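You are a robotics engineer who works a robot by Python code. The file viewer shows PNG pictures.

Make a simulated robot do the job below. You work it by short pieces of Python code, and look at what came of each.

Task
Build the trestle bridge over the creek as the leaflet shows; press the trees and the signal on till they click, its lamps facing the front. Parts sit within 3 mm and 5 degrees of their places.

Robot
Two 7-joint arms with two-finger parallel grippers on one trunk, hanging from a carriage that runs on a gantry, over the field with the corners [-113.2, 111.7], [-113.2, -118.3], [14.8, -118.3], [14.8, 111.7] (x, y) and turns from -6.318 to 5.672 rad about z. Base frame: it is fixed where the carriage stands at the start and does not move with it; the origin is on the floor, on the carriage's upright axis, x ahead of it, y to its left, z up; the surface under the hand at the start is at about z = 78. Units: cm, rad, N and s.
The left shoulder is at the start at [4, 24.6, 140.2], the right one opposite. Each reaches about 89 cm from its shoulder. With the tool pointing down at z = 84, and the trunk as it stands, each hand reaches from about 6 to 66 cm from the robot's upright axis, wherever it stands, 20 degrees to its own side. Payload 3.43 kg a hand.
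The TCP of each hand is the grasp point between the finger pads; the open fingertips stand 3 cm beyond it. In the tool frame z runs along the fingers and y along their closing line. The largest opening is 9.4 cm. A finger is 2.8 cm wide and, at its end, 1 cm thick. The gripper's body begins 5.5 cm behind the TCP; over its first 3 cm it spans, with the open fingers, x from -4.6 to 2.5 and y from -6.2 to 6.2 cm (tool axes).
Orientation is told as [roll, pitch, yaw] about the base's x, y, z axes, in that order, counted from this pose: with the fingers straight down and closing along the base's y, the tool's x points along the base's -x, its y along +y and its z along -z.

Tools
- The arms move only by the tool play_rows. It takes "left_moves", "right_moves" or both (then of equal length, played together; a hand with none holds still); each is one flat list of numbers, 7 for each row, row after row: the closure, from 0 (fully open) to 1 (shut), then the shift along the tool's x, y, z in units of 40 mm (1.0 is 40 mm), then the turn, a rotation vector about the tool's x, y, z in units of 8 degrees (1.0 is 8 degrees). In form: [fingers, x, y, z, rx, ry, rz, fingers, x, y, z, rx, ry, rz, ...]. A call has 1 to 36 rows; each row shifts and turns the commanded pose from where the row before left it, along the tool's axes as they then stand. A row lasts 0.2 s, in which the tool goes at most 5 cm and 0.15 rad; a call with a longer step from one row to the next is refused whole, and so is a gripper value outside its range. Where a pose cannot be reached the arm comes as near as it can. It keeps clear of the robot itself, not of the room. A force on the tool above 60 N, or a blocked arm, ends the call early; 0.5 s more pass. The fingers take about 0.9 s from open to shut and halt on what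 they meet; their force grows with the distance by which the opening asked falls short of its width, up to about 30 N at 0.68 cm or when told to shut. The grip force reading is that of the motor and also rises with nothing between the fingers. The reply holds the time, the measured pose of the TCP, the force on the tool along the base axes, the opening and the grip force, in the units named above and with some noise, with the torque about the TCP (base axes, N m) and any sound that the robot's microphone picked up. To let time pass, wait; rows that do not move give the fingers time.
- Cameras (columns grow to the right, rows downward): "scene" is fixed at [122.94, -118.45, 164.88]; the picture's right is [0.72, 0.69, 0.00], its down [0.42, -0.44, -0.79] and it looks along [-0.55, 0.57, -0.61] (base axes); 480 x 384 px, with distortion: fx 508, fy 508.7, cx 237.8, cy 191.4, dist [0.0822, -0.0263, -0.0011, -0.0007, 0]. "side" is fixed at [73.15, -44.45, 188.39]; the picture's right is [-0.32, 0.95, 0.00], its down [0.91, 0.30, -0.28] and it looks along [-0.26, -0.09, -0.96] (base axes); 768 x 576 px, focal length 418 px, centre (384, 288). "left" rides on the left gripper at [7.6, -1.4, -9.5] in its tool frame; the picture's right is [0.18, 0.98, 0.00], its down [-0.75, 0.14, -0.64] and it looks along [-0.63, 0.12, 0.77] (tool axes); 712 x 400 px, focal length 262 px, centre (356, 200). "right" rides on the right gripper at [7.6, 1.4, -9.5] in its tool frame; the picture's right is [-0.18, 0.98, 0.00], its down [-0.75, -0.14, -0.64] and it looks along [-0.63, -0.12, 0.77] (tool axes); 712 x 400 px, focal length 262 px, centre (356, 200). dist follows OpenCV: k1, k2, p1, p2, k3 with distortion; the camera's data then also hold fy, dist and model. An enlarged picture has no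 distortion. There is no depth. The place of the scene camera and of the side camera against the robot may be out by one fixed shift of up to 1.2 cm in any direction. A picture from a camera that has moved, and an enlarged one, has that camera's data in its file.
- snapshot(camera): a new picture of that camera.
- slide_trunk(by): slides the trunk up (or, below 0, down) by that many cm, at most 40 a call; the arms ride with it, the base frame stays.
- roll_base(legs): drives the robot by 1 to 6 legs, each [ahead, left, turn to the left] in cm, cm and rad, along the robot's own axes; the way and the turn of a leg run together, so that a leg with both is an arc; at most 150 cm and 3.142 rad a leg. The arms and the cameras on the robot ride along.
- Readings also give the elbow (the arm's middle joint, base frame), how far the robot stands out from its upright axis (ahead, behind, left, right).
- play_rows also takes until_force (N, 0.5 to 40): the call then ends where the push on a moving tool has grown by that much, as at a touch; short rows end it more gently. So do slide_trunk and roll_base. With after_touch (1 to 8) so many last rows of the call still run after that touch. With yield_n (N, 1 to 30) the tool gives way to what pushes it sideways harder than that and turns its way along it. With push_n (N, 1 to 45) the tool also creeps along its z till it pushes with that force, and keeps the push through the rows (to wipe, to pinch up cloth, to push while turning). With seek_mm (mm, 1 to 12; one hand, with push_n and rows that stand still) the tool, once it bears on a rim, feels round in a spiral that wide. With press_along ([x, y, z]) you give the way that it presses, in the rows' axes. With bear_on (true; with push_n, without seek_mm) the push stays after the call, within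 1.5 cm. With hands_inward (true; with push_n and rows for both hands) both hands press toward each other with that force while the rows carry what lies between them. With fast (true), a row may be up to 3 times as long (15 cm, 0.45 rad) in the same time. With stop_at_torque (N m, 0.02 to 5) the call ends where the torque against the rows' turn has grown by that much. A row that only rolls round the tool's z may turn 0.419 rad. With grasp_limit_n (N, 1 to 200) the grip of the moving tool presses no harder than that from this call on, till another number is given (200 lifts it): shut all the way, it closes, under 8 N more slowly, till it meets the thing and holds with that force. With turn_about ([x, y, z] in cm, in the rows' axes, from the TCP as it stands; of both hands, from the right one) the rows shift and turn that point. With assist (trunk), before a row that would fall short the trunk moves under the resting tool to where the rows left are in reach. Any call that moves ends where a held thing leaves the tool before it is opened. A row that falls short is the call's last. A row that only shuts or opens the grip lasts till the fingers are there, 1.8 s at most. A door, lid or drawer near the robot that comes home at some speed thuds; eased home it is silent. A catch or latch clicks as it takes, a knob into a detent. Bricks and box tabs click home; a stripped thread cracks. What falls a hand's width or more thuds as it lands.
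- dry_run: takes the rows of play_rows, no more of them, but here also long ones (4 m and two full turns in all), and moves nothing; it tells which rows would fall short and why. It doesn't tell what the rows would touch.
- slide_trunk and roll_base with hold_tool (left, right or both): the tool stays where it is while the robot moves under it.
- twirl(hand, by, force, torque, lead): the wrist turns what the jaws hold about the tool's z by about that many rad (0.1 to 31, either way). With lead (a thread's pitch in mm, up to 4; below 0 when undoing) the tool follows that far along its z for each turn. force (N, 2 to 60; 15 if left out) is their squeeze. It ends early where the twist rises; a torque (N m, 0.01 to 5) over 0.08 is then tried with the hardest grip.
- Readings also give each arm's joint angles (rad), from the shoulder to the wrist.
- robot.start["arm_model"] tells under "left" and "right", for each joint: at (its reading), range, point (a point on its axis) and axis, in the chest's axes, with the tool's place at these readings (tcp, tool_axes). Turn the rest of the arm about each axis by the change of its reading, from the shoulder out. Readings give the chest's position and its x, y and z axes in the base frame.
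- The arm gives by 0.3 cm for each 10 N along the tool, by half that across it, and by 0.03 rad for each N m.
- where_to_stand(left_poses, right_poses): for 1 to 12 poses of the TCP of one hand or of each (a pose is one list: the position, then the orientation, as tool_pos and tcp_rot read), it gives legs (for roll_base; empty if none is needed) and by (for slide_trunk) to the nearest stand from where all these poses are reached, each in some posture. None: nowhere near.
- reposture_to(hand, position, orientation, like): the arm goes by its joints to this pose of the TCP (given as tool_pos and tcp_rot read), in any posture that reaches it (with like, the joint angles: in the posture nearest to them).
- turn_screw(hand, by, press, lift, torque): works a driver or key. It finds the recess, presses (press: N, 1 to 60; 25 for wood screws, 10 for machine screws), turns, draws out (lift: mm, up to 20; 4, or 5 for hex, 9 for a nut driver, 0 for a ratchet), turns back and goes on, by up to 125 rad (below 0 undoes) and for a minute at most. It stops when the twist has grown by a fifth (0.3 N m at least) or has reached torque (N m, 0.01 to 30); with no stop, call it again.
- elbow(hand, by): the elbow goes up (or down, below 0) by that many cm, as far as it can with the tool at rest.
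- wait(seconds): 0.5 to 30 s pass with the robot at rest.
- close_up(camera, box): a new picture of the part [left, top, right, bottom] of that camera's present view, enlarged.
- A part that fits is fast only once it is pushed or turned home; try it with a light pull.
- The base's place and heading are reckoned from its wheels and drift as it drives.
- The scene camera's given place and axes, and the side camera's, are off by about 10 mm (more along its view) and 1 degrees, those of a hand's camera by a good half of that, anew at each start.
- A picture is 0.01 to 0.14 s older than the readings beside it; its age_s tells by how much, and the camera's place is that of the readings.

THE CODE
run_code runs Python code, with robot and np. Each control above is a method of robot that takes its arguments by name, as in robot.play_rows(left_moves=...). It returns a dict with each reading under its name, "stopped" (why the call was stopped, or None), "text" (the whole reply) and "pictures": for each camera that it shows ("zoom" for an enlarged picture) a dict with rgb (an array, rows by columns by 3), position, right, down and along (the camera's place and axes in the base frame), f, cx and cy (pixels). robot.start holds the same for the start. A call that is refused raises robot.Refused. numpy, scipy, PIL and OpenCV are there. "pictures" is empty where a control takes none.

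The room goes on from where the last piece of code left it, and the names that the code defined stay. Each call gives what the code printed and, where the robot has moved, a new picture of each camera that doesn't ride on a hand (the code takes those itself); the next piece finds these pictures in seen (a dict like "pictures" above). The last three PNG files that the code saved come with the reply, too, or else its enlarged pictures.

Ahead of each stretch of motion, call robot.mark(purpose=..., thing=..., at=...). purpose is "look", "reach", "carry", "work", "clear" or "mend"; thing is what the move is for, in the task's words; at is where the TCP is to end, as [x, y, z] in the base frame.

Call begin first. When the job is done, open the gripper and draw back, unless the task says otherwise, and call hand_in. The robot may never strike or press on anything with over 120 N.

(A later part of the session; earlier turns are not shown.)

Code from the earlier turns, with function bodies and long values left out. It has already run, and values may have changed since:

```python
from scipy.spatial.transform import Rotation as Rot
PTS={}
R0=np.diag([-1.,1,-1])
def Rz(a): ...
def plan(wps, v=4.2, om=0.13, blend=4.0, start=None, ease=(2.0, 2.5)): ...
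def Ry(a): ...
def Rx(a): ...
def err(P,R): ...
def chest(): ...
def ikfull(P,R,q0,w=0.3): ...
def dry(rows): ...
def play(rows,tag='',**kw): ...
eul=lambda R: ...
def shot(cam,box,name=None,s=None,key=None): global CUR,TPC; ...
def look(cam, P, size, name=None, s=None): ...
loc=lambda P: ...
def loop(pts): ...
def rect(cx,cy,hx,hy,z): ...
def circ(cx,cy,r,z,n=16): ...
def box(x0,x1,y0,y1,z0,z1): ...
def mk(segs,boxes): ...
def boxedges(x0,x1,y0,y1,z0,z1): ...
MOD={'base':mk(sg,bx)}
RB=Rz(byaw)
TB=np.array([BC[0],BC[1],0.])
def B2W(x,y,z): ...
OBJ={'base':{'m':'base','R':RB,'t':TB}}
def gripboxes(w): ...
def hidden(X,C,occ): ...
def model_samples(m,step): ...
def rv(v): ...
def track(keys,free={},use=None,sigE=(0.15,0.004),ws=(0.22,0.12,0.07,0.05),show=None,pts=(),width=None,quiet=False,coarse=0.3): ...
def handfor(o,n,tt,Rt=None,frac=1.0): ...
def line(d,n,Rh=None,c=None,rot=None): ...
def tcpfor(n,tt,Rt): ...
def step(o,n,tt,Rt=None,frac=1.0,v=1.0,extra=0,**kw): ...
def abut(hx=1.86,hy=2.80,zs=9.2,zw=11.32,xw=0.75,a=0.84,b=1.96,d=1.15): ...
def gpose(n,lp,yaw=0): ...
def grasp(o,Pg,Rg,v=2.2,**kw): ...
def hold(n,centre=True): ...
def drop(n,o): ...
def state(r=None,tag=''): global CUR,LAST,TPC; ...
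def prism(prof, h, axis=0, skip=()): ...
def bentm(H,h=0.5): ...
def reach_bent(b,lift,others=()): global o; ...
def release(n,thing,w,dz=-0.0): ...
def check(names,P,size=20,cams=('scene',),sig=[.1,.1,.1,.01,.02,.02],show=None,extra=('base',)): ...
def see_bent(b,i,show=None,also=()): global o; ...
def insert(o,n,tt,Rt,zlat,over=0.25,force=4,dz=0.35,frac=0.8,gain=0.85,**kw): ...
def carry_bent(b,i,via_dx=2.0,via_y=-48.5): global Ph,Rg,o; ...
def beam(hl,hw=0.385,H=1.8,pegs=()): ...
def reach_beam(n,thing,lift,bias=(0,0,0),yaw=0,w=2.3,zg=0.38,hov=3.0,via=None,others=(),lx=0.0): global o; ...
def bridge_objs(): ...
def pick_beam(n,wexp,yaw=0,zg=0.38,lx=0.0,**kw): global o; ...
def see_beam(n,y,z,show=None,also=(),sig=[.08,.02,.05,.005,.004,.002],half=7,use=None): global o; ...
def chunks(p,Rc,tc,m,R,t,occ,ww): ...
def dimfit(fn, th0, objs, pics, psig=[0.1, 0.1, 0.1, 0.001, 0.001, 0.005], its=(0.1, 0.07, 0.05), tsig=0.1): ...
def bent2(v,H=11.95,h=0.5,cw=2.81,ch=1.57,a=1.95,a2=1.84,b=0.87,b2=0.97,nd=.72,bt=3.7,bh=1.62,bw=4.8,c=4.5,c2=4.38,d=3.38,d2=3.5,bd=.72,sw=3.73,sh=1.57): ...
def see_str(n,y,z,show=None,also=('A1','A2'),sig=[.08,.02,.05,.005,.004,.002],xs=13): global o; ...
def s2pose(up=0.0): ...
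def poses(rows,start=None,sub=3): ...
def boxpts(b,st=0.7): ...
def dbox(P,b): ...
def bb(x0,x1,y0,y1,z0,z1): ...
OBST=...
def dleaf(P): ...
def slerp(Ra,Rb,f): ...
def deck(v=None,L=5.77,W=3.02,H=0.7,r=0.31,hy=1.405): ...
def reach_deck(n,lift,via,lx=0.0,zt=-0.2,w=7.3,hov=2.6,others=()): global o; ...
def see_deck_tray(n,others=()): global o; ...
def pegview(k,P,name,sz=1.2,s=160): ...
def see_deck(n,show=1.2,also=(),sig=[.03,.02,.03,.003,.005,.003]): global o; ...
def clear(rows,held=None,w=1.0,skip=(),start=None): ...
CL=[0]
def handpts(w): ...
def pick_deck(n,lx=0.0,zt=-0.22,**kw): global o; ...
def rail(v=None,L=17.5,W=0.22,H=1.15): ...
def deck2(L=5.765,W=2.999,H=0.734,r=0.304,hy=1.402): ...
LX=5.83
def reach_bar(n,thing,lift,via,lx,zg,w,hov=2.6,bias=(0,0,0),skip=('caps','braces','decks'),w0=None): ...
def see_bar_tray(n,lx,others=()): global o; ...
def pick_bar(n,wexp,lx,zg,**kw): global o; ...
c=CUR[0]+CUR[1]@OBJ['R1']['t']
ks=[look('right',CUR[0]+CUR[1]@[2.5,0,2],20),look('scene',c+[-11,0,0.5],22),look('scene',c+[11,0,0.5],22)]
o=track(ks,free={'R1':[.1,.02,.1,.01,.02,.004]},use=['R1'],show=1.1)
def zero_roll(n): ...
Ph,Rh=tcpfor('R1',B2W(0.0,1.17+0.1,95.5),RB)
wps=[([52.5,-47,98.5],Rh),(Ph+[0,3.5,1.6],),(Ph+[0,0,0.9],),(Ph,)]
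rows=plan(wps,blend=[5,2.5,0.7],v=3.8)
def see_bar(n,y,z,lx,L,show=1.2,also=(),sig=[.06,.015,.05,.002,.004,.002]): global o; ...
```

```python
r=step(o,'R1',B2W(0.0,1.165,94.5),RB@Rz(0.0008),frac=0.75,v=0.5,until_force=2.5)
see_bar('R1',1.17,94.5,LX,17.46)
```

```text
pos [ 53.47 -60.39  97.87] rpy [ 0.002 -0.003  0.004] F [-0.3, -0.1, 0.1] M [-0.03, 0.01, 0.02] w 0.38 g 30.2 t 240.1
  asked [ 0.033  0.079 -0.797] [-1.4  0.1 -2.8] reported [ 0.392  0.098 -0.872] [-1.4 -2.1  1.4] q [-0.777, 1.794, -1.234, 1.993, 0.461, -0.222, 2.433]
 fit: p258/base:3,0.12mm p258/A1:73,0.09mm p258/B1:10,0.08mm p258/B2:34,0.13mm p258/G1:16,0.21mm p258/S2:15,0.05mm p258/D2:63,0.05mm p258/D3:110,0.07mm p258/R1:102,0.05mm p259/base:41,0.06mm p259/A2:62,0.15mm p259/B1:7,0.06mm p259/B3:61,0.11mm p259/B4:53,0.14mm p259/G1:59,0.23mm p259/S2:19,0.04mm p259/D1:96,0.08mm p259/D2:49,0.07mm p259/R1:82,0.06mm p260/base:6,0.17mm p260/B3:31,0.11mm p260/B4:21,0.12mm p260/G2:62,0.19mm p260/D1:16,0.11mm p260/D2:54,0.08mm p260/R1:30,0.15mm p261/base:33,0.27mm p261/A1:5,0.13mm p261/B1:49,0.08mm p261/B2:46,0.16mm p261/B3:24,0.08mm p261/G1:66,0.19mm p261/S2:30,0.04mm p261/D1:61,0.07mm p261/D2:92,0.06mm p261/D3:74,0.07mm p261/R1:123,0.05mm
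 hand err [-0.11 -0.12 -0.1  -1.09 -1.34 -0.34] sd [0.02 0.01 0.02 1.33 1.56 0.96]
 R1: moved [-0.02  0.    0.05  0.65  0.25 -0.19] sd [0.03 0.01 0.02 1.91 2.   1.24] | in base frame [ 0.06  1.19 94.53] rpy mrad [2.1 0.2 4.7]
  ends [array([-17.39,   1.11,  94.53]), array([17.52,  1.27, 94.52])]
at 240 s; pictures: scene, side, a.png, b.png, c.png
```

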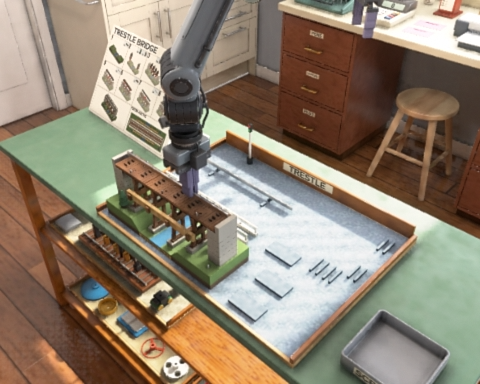

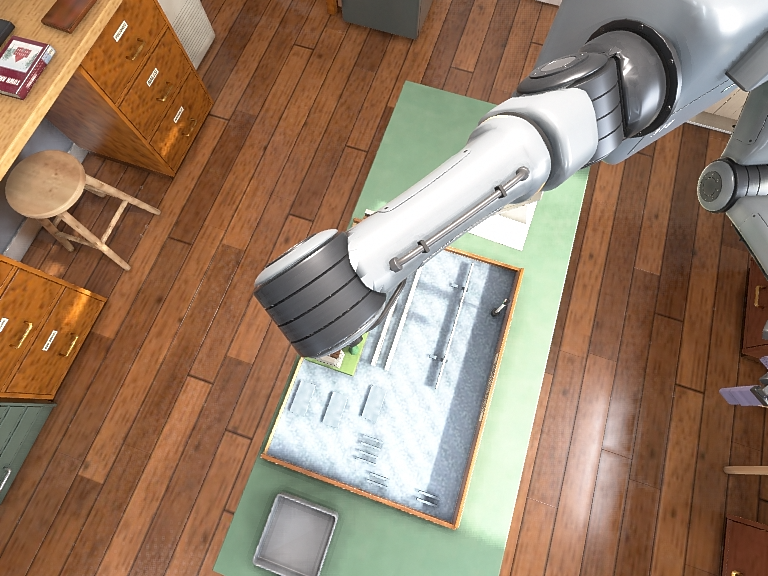

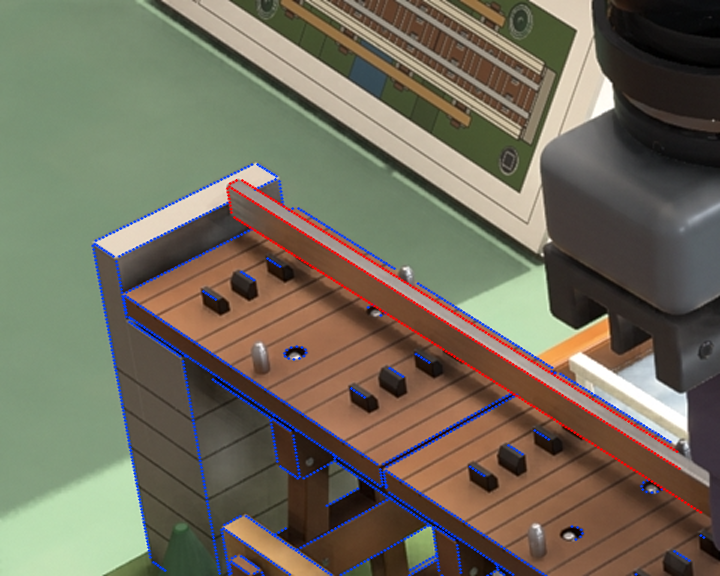

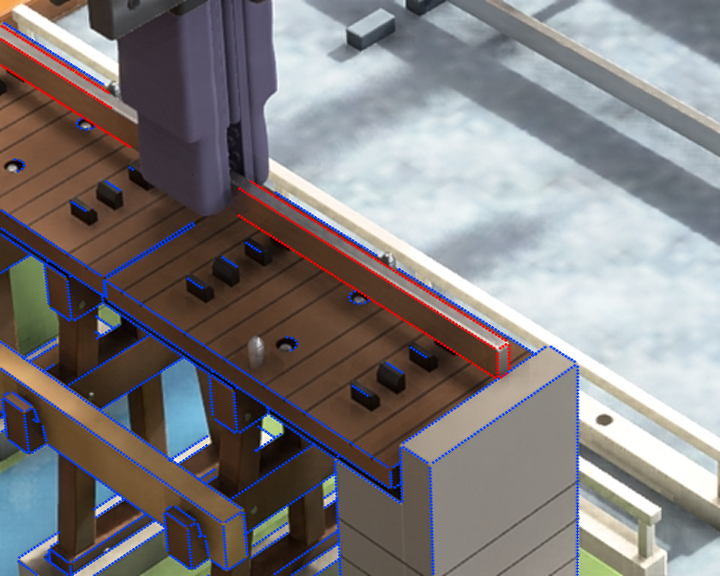

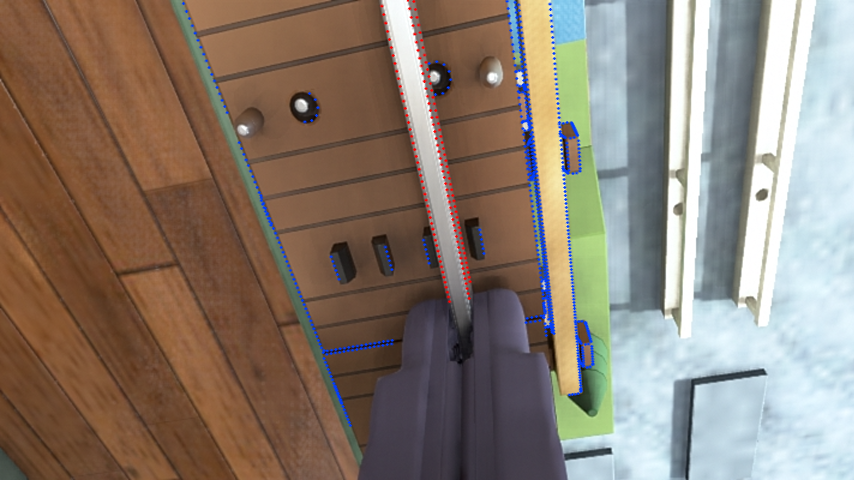

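```python
r=insert(o,'R1',B2W(0.0,1.17,93.77),RB@Rz(0.0008),94.4,force=3.5,gain=0.8,frac=0.8,dz=0.25)
see_bar('R1',1.17,94.3,LX,17.46)
```

```text
aim [0.01 1.17]
insert pos [ 53.2  -60.47  97.1 ] rpy [ 0.003 -0.002 -0.005] F [-1.1, 0.5, 0.1] M [0.0, 0.05, 0.0] w 0.38 g 30.1 t 241.8 | stopped in row 5 (right hand): the force on the tool changed by as much as was asked; the commanded pose now l
 fit: p262/base:3,0.21mm p262/A1:73,0.09mm p262/B1:11,0.12mm p262/B2:39,0.14mm p262/G1:18,0.25mm p262/S2:17,0.12mm p262/D2:58,0.19mm p262/D3:109,0.16mm p262/R1:97,0.05mm p263/base:44,0.05mm p263/A2:62,0.18mm p263/B1:7,0.05mm p263/B3:61,0.11mm p263/B4:55,0.18mm p263/G1:57,0.21mm p263/S2:20,0.17mm p263/D1:59,0.36mm p263/D2:42,0.23mm p263/R1:65,0.07mm p264/base:6,0.11mm p264/B3:29,0.10mm p264/B4:21,0.17mm p264/G2:65,0.20mm p264/D1:10,0.08mm p264/D2:54,0.12mm p264/R1:28,0.13mm p265/base:33,0.25mm p265/A1:4,0.16mm p265/B1:53,0.12mm p265/B2:46,0.17mm p265/B3:27,0.11mm p265/B4:2,0.16mm p265/G1:69,0.26mm p265/S2:28,0.15mm p265/D1:47,0.29mm p265/D2:83,0.24mm p265/D3:72,0.19mm p265/R1:112,0.07mm
 hand err [ 0.01 -0.13 -0.1  -2.39 -0.81 -0.04] sd [0.02 0.01 0.02 1.4  1.66 0.97]
 R1: moved [ 0.   -0.01 -0.02  1.16  1.54  0.74] sd [0.03 0.01 0.02 1.94 2.07 1.28] | in base frame [-0.08  1.14 93.76] rpy mrad [ 2.7  2.8 -3.1]
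  ends [array([-17.54,   1.2 ,  93.81]), array([17.38,  1.09, 93.71])]
at 242 s; pictures: scene, side, a.png, b.png, c.png
```

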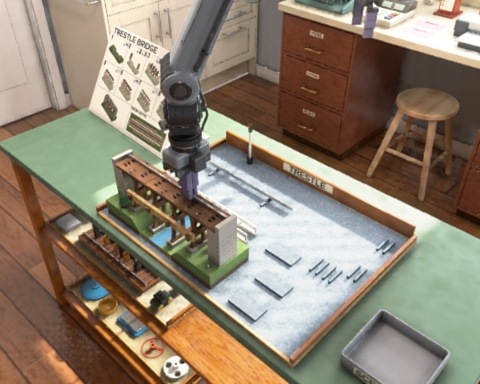

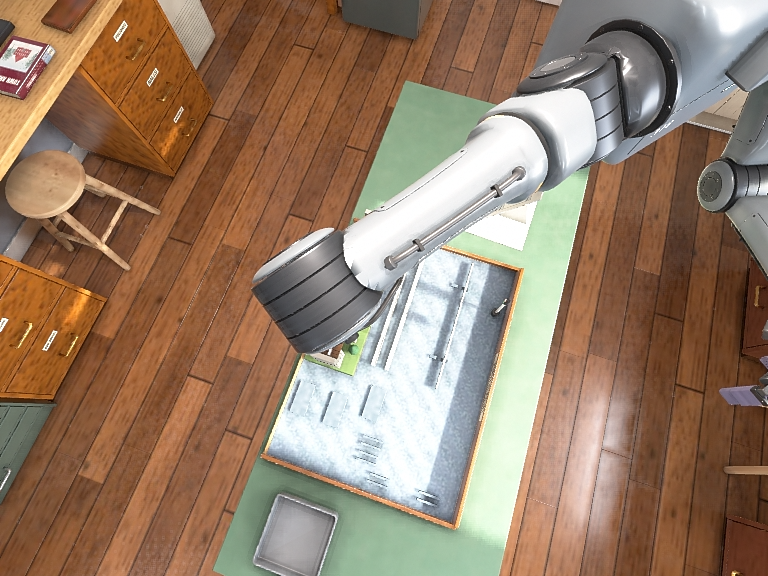

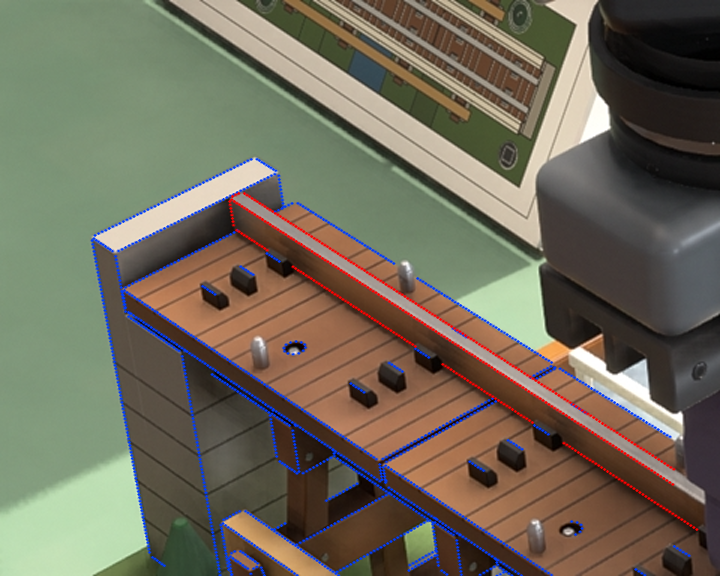

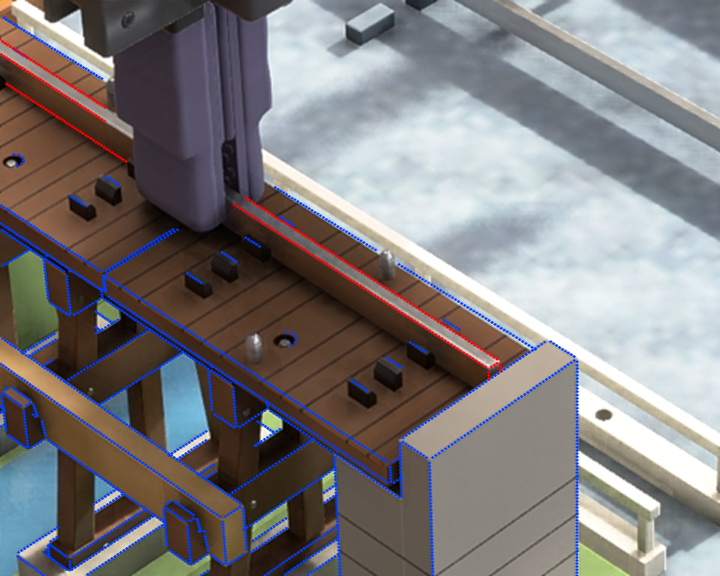

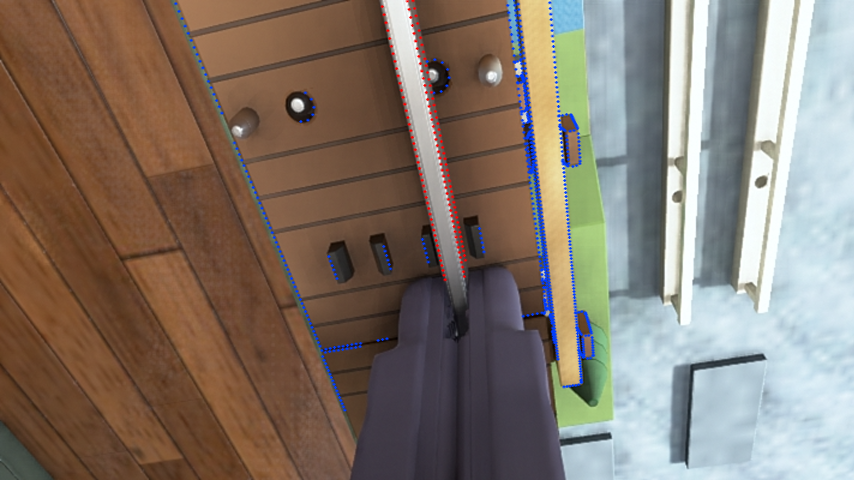

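```python
release('R1','rail',1.7)
rows,Ph,Rg=reach_bar('R2','rail',3.6,[52.5,-47,98.5],LX,0.3,1.7,skip=('caps','braces','decks'))
assert CL[0]>1.5
play(rows); err(Ph,Rg); print(LAST['right_joint angles'])
see_bar_tray('R2',LX); print(o['hand'][0],Ph)
ks=[look('scene',B2W(x,0,93.5),20) for x in (-12,0,12)]
o_=track(ks,free={n:[.04,.04,.01,.002,.002,.005] for n in ('D1','D2','D3','R1','S1','S2')},use=bridge_objs(),show=None,quiet=True)
def rep(names):
    for n in names: print(n,np.round((OBJ[n]['t']-TB)@RB,2),np.round(Rot.from_matrix(RB.T@OBJ[n]['R']).as_euler('xyz')*1e3,1))
rep(('D3','D2','D1','R1','S1','S2'))
```

```text
open pos [ 53.31 -60.6   97.16] rpy [ 0.002  0.    -0.006] F [0.7, 0.7, 0.5] M [0.01, 0.0, 0.01] w 1.69 g 0.2 t 242.5
11
hand {}
 pos [ 51.43 -34.69  85.61] rpy [ 0.003 -0.001  0.003] F [1.0, 0.0, -0.5] M [0.0, 0.0, 0.02] w 1.69 g 0.0 t 245.2
  err pos [-0.104  0.088 -0.088] rot mrad [ 2.7 -1.   2.8]
[-0.361, 1.14, -0.744, 1.897, -0.524, -0.691, 2.471]
 fit: p266/R2:52,0.15mm p267/R2:107,0.12mm p268/R2:105,0.08mm
 hand err [ 0.   -0.03 -0.09 -2.79  0.1   1.95] sd [0.15 0.03 0.14 3.79 3.98 1.79]
 R2: moved [-0.01 -0.    0.   -0.   -0.    0.82] sd [0.02 0.01 0.01 0.   0.   0.43] | in base frame [-1.93 26.93 79.8 ] rpy mrad [-0.7 -0.4  0.1]
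[ 51.435 -34.714  85.52 ] [ 51.538 -34.775  85.702]
D3 [-11.67   0.06  93.02] [ 4.2  0.8 -0.5]
D2 [ 0.03  0.05 93.02] [2.5 0.7 2.8]
D1 [11.7  -0.   93.04] [ 2.5 -2.8 -6.4]
R1 [-0.06  1.14 93.76] [ 3.2  3.5 -1.9]
S1 [-0.07  1.44 91.22] [3.8 1.1 1.8]
S2 [ 0.05 -1.39 91.23] [-1.8 -3.2 -0.4]
at 245 s; pictures: scene, side, a.png, b.png, c.png
```

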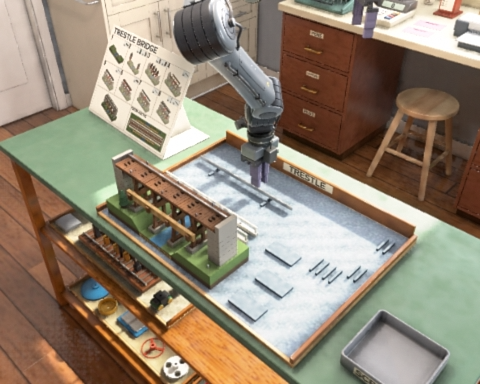

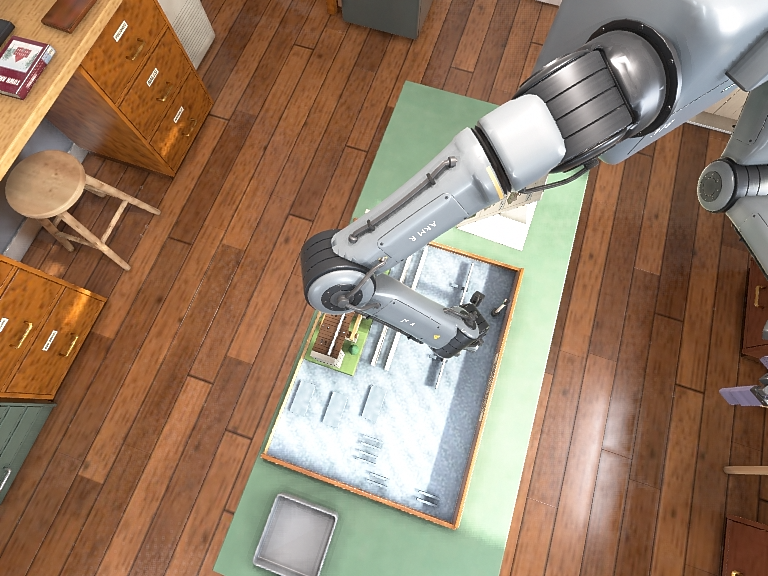

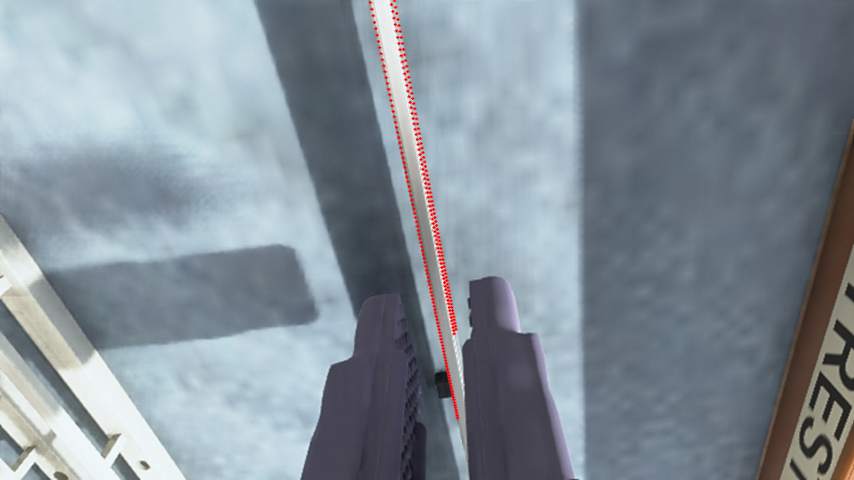

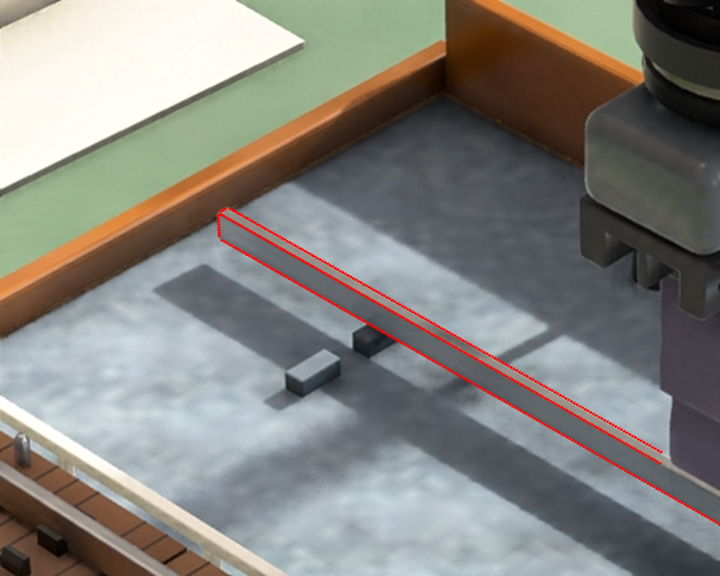

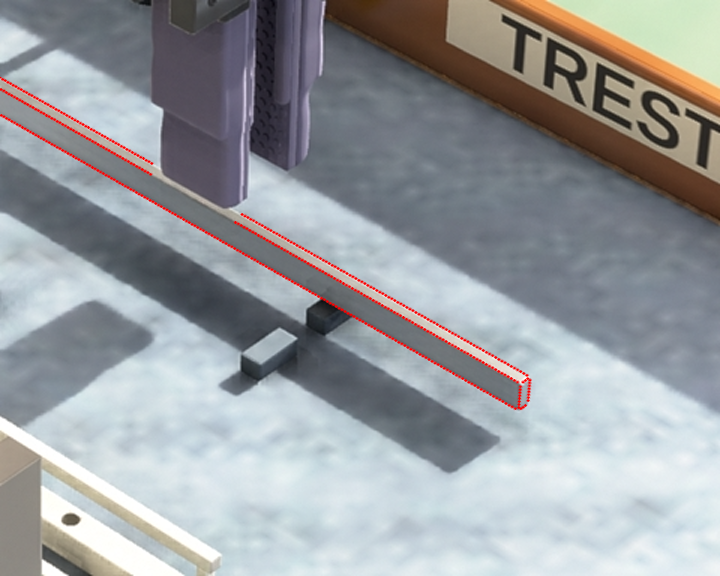

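```python
ok=pick_bar('R2',0.4,LX,0.25)
assert ok and 3.05<OBJ['R2']['t'][2]<3.5
zero_roll('R2')
OBST['decks']=bb(-17.5,17.5,-3,3,93,94.85)
Ph,Rh=tcpfor('R2',B2W(0.0,-1.06+0.14,95.6),RB@Rz(-0.0025))
robot.mark(purpose='carry',thing='rail',at=(Ph-[0,0,1.8]).round(1).tolist())
wps=[(CUR[0]+[0,-0.3,5.5],),([52.5,-47,99],Rh),(Ph+[0,4.5,1.7],),(Ph+[0,0,1.0],),(Ph,)]
rows=plan(wps,blend=[2.5,5,2.5,0.7],v=3.8); print(len(rows)); clear(rows,('R2',[-17.5,17.5,-.23,.23,0,1.1]),w=0.4,skip=('caps',)); assert CL[0]>0.5
play(rows); err(Ph,Rh); print(LAST['right_joint angles'])
see_bar('R2',-1.06,94.8,LX,17.46)
```

```text
grip pos [ 51.59 -34.83  83.18] rpy [ 0.002 -0.002 -0.003] F [-0.6, 0.4, -0.2] M [-0.03, 0.0, -0.01] w 0.4 g 30.0 t 247.1
in hand [5.891 0.    3.37 ]
 fit: p272/R2:31,0.14mm p273/R2:108,0.13mm p274/R2:95,0.05mm
 hand err [ 0.    0.03 -0.   -0.4   0.73 -0.04] sd [0.11 0.1  0.11 3.8  3.17 2.6 ]
 R2: moved [ 0.   -0.    0.03  7.24  0.68 -2.01] sd [0.11 0.01 0.09 6.44 3.29 2.43] | in base frame [-1.93 26.94 79.83] rpy mrad [ 6.2  1.  -1.9]
[ 5.89  -0.001  3.338] [4.2 1.9 2.9]
13
hand {'decks': (1.1, 13.0)}
R2 {'A1': (0.8, 13.0), 'A2': (0.8, 13.0), 'leftwall': (1.6, 0.0), 'decks': (0.7, 13.0)}
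 pos [ 53.55 -62.41  99.04] rpy [ 0.002 -0.001 -0.005] F [0.0, 0.0, -0.4] M [-0.01, -0.03, -0.01] w 0.4 g 29.4 t 250.1
  err pos [0.001 0.249 0.088] rot mrad [ 1.9  0.7 -0.9]
[-0.785, 1.81, -1.295, 1.97, 0.527, -0.176, 2.44]
 fit: p275/base:7,0.20mm p275/A1:72,0.12mm p275/B1:15,0.15mm p275/B2:46,0.11mm p275/G1:25,0.22mm p275/S2:19,0.05mm p275/D2:52,0.07mm p275/D3:97,0.06mm p275/R1:29,0.08mm p275/R2:104,0.06mm p276/base:72,0.05mm p276/A2:68,0.13mm p276/B1:24,0.11mm p276/B3:59,0.11mm p276/B4:59,0.15mm p276/G1:73,0.27mm p276/S2:26,0.04mm p276/D1:90,0.12mm p276/D2:53,0.06mm p276/R1:32,0.09mm p276/R2:85,0.10mm p277/B3:26,0.10mm p277/B4:20,0.12mm p277/G1:19,0.23mm p277/G2:23,0.17mm p277/D1:24,0.13mm p277/D2:49,0.07mm p277/R1:40,0.12mm p277/R2:32,0.14mm p278/base:37,0.24mm p278/A1:14,0.33mm p278/B1:52,0.10mm p278/B2:63,0.14mm p278/B3:32,0.11mm p278/B4:5,0.08mm p278/G1:85,0.24mm p278/S2:34,0.03mm p278/D1:56,0.08mm p278/D2:80,0.06mm p278/D3:78,0.06mm p278/R1:38,0.07mm p278/R2:128,0.07mm
 hand err [ 0.04 -0.1  -0.1  -2.28  0.48  0.4 ] sd [0.02 0.01 0.02 1.14 2.04 0.84]
 R2: moved [-0.04  0.01  0.08  0.26  0.37  0.06] sd [0.03 0.01 0.02 1.9  2.21 1.12] | in base frame [-0.   -0.76 95.68] rpy mrad [-0.2  1.5 -2.9]
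  ends [array([-17.46,  -0.71,  95.7 ]), array([17.46, -0.81, 95.65])]
at 250 s; pictures: scene, side, a.png, b.png, c.png
```

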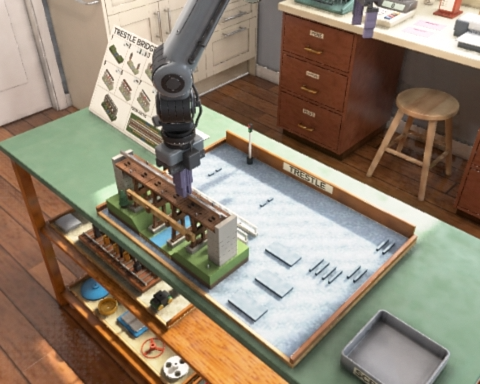

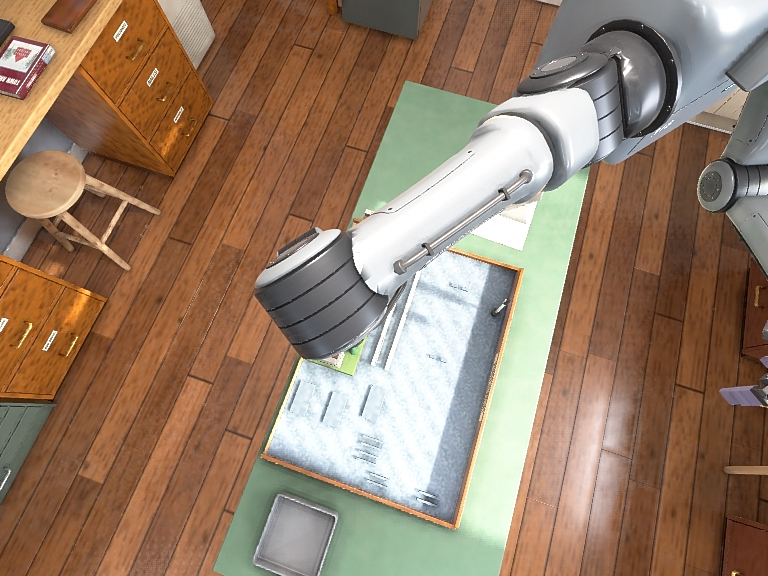

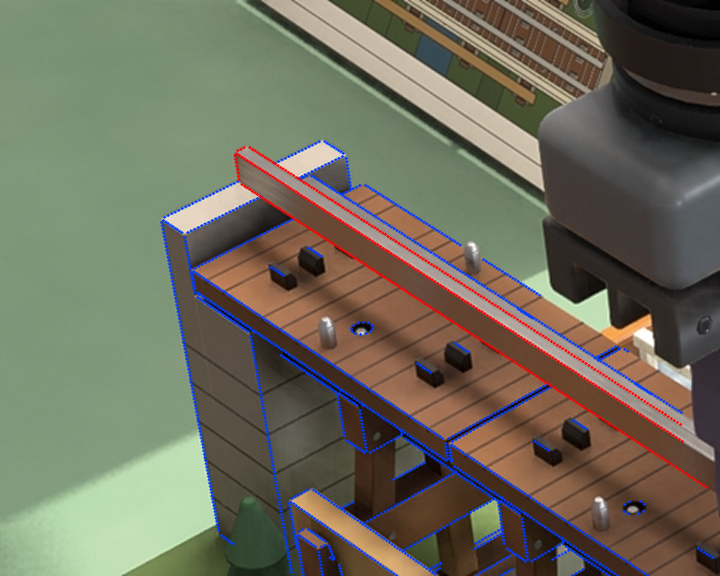

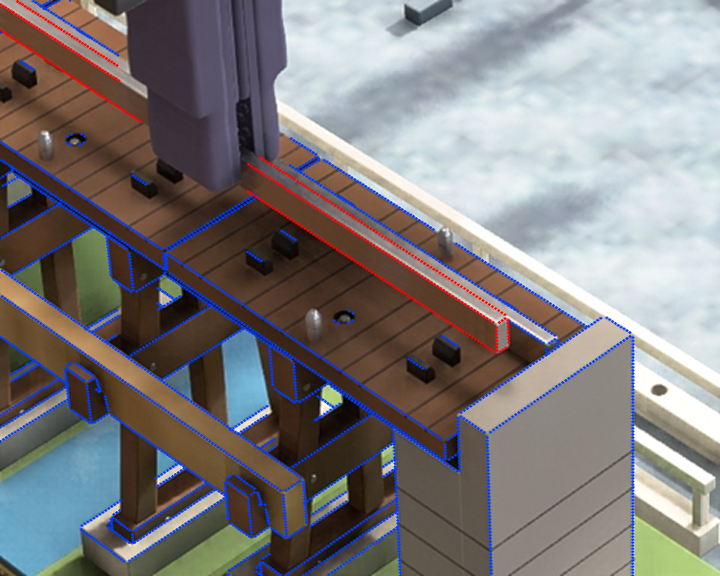

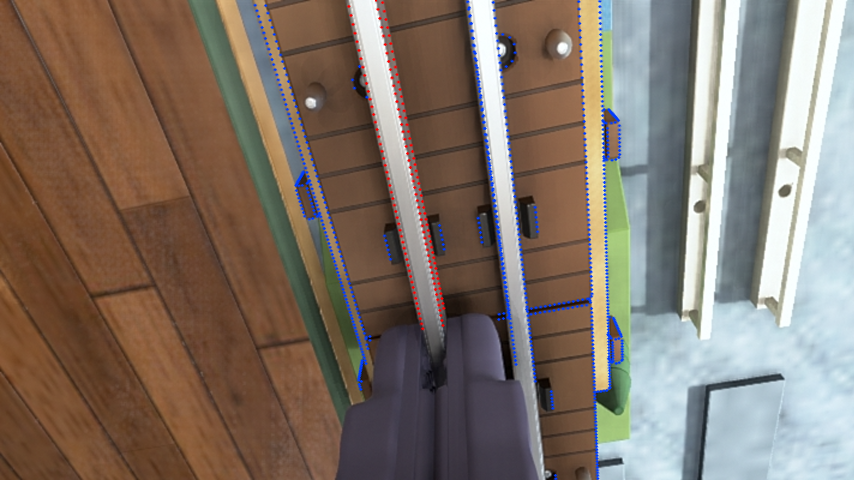

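```python
r=step(o,'R2',B2W(0.0,-1.05,94.5),RB@Rz(-0.0025),frac=0.6,v=0.55,until_force=2.5)
see_bar('R2',-1.06,94.5,LX,17.46)
```

```text
pos [ 53.59 -62.8   97.8 ] rpy [ 0.001 -0.001 -0.005] F [-0.6, 0.3, -0.5] M [-0.01, -0.05, 0.01] w 0.4 g 29.9 t 251.3
  asked [-0.    -0.287 -1.17 ] [ 0.1 -0.9  0.3] reported [ 0.039 -0.386 -1.24 ] [-0.6  0.1 -0. ] q [-0.778, 1.773, -1.281, 1.934, 0.504, -0.176, 2.436]
 fit: p279/base:8,0.20mm p279/A1:73,0.10mm p279/B1:15,0.15mm p279/B2:49,0.13mm p279/G1:27,0.22mm p279/S2:20,0.07mm p279/D2:49,0.08mm p279/D3:92,0.06mm p279/R1:65,0.02mm p279/R2:101,0.04mm p280/base:75,0.07mm p280/A2:68,0.11mm p280/B1:24,0.12mm p280/B3:61,0.12mm p280/B4:62,0.13mm p280/G1:73,0.26mm p280/S2:26,0.05mm p280/D1:83,0.09mm p280/D2:47,0.06mm p280/R1:48,0.07mm p280/R2:80,0.05mm p281/B3:25,0.16mm p281/B4:12,0.05mm p281/G1:17,0.14mm p281/G2:22,0.09mm p281/D1:21,0.10mm p281/D2:47,0.06mm p281/R1:43,0.17mm p281/R2:33,0.18mm p282/base:38,0.23mm p282/A1:13,0.27mm p282/B1:55,0.10mm p282/B2:60,0.15mm p282/B3:37,0.09mm p282/B4:6,0.12mm p282/G1:88,0.23mm p282/S2:34,0.05mm p282/D1:53,0.07mm p282/D2:72,0.08mm p282/D3:74,0.06mm p282/R1:84,0.04mm p282/R2:128,0.04mm
 hand err [-0.07 -0.07 -0.07 -2.74  1.12  1.03] sd [0.02 0.01 0.02 1.12 2.16 0.87]
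 R2: moved [ 0.01 -0.01  0.01  0.66 -0.36 -0.59] sd [0.03 0.01 0.02 1.91 2.27 1.11] | in base frame [-0.07 -1.13 94.48] rpy mrad [-0.6  1.9 -2.9]
  ends [array([-17.53,  -1.07,  94.51]), array([17.39, -1.18, 94.44])]
at 251 s; pictures: scene, side, a.png, b.png, c.png
```

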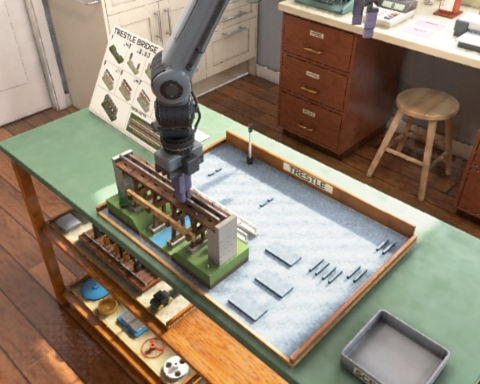

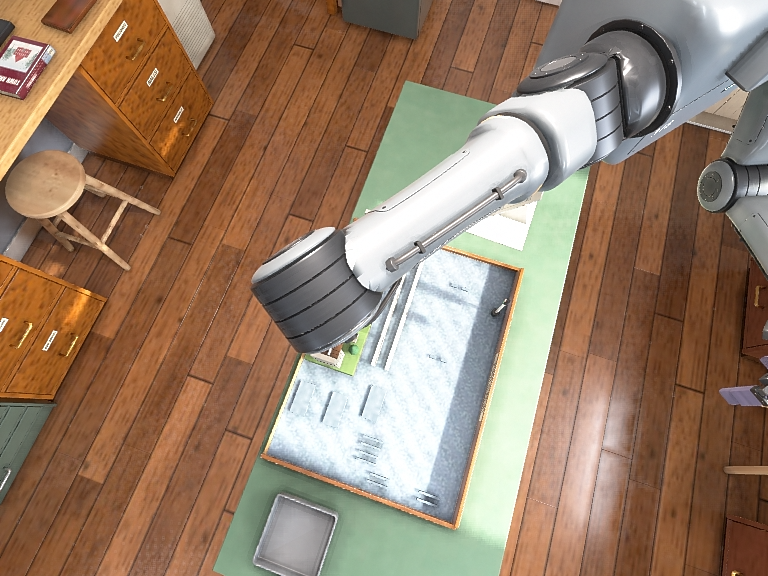

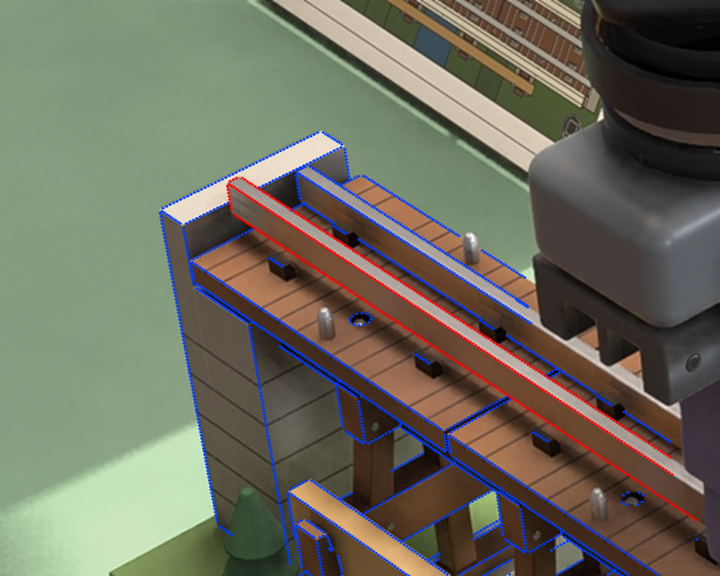

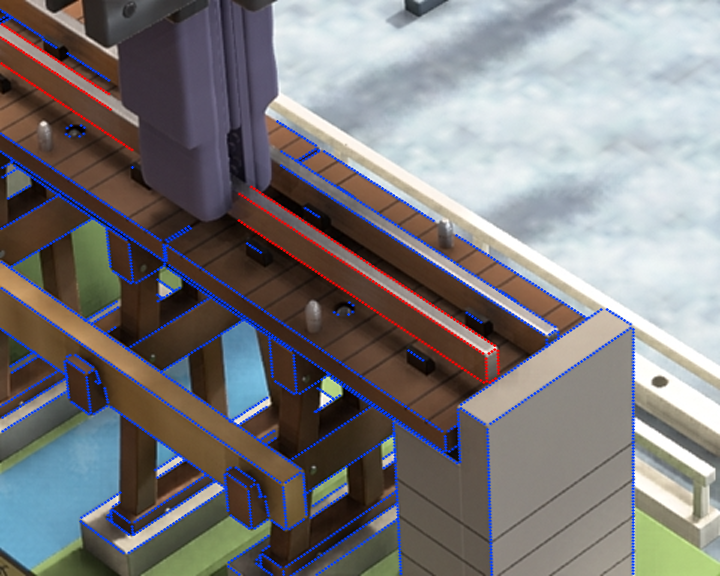

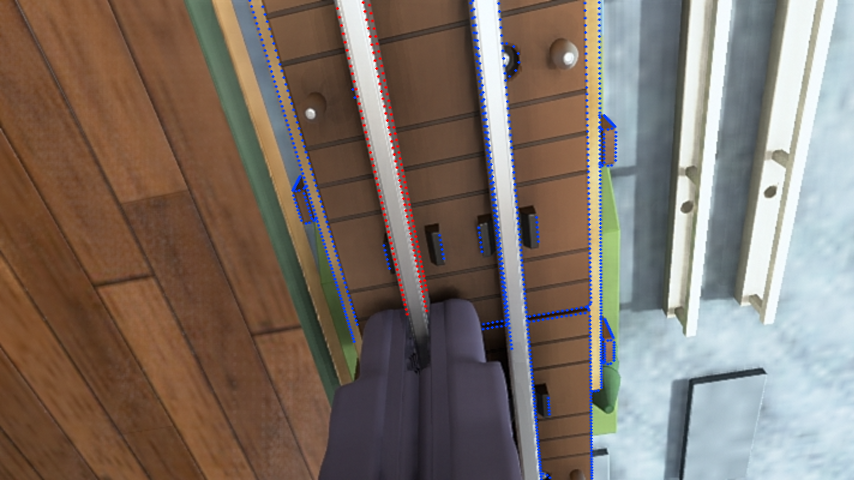

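```python
r=insert(o,'R2',B2W(0.0,-1.06,93.76),RB@Rz(-0.0025),94.38,force=3.5,gain=0.8,frac=0.6,dz=0.25)
see_bar('R2',-1.06,94.3,LX,17.46)
```

```text
aim [-0.01 -1.07]
insert pos [ 53.62 -62.71  97.13] rpy [ 0.003 -0.    -0.005] F [0.1, 0.5, -0.1] M [-0.03, 0.08, -0.01] w 0.4 g 30.2 t 253.0 | stopped in row 5 (right hand): the force on the tool changed by as much as was asked; the commanded pose now l
 fit: p283/base:9,0.13mm p283/A1:75,0.11mm p283/B1:17,0.18mm p283/B2:51,0.18mm p283/G1:28,0.25mm p283/S2:19,0.13mm p283/D2:44,0.36mm p283/D3:91,0.26mm p283/R1:66,0.28mm p283/R2:87,0.05mm p284/base:78,0.08mm p284/A2:70,0.12mm p284/B1:24,0.12mm p284/B3:63,0.13mm p284/B4:63,0.17mm p284/G1:75,0.23mm p284/S2:25,0.22mm p284/D1:73,0.41mm p284/D2:33,0.42mm p284/R1:40,0.53mm p284/R2:57,0.05mm p285/B3:25,0.19mm p285/B4:12,0.20mm p285/G1:18,0.18mm p285/G2:20,0.10mm p285/D1:19,0.09mm p285/D2:47,0.14mm p285/R1:42,0.13mm p285/R2:22,0.13mm p286/base:38,0.22mm p286/A1:12,0.29mm p286/B1:55,0.15mm p286/B2:65,0.18mm p286/B3:38,0.13mm p286/B4:8,0.12mm p286/G1:90,0.26mm p286/S2:34,0.19mm p286/D1:43,0.45mm p286/D2:57,0.34mm p286/D3:75,0.24mm p286/R1:80,0.30mm p286/R2:102,0.06mm
 hand err [  0.06  -0.11  -0.11 -11.49   0.39   1.67] sd [0.02 0.01 0.02 1.16 2.21 0.93]
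 R2: moved [-0.03 -0.02 -0.07  0.89  1.51  0.38] sd [0.03 0.01 0.02 1.96 2.33 1.24] | in base frame [ 0.05 -1.13 93.7 ] rpy mrad [-7.   3.6 -1.5]
  ends [array([-17.41,  -1.11,  93.76]), array([17.51, -1.16, 93.64])]
at 253 s; pictures: scene, side, a.png, b.png, c.png
```

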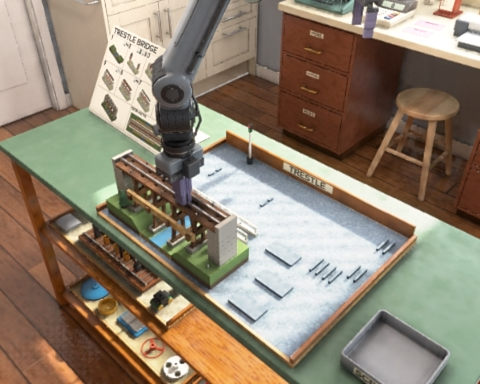

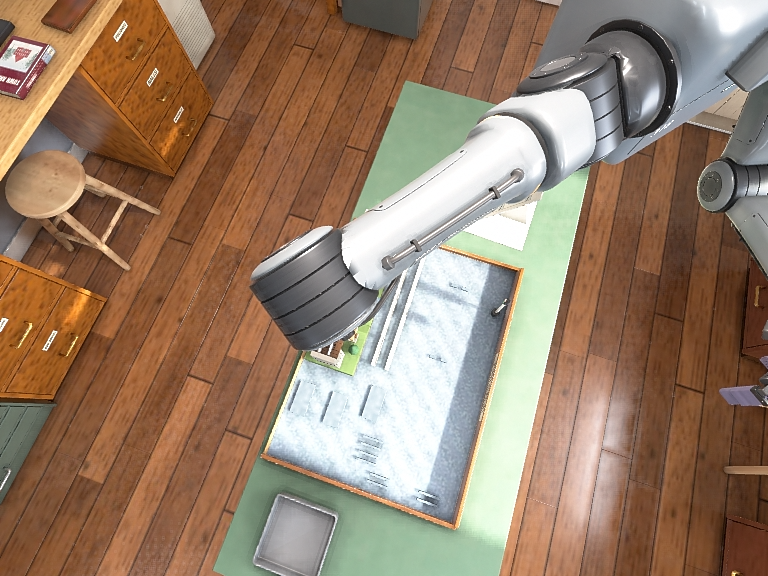

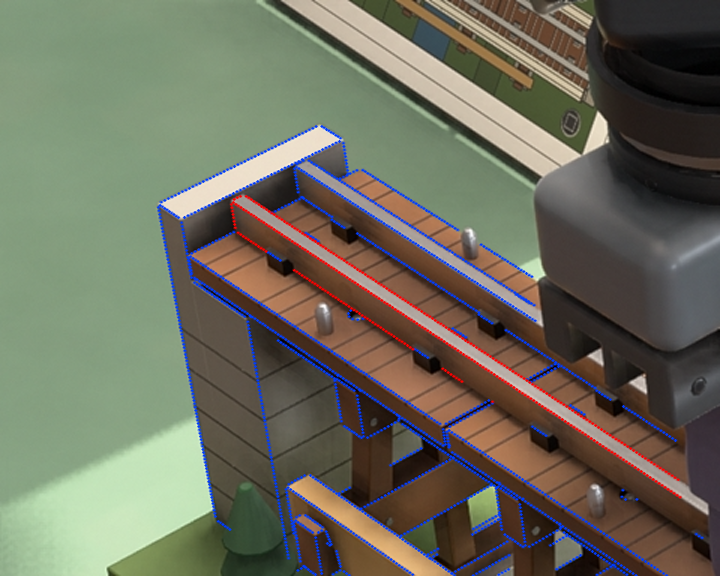

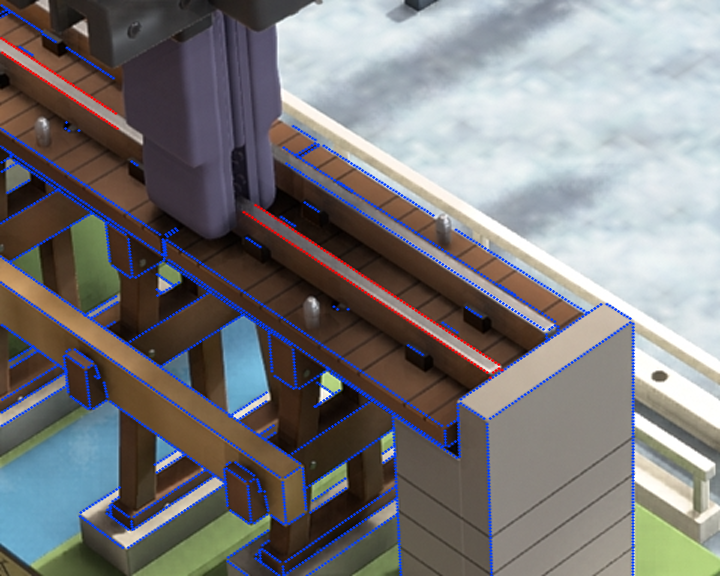

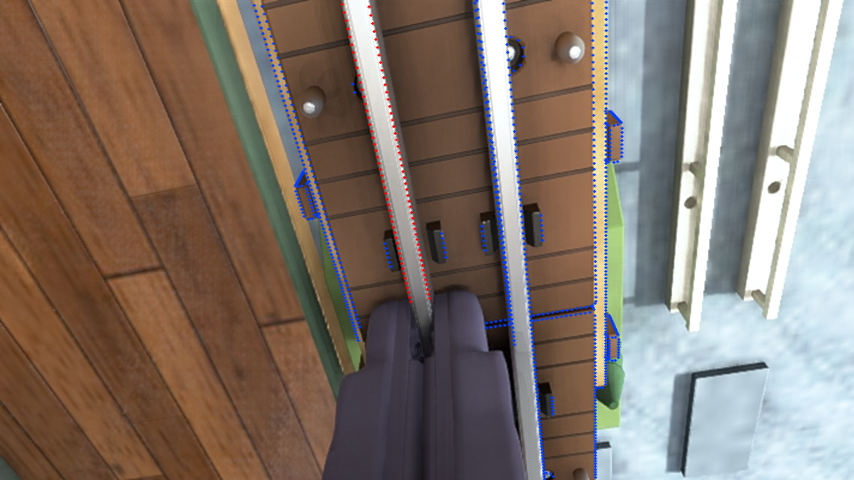

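```python
KS=[look('scene',[39.5,-25.5,86],20,'a.png'),look('side',[39.5,-25.5,86],20,'b.png')]; print(KS)
print({k:v for k,v in PTS.items() if 'sig' in k.lower()}); print(MOD['tree']['boxes'], len(MOD['tree']['segs']))
```

```text
['p287', 'p288']
{'sig': array([ 64.759, -66.452,  84.309])}
[[[-0.6  -0.6   0.  ]
  [ 0.6   0.6   3.6 ]]

 [[-0.87 -0.87  1.33]
  [ 0.87  0.87  1.4 ]]

 [[-0.72 -0.72  1.4 ]
  [ 0.72  0.72  2.45]]

 [[-1.1  -0.4   1.33]
  [ 1.1   0.4   1.5 ]]

 [[-0.4  -1.1   1.33]
  [ 0.4   1.1   1.5 ]]

 [[-0.3  -0.3   3.5 ]
  [ 0.3   0.3   4.4 ]]] 72
at 253 s; pictures: a.png, b.png
```

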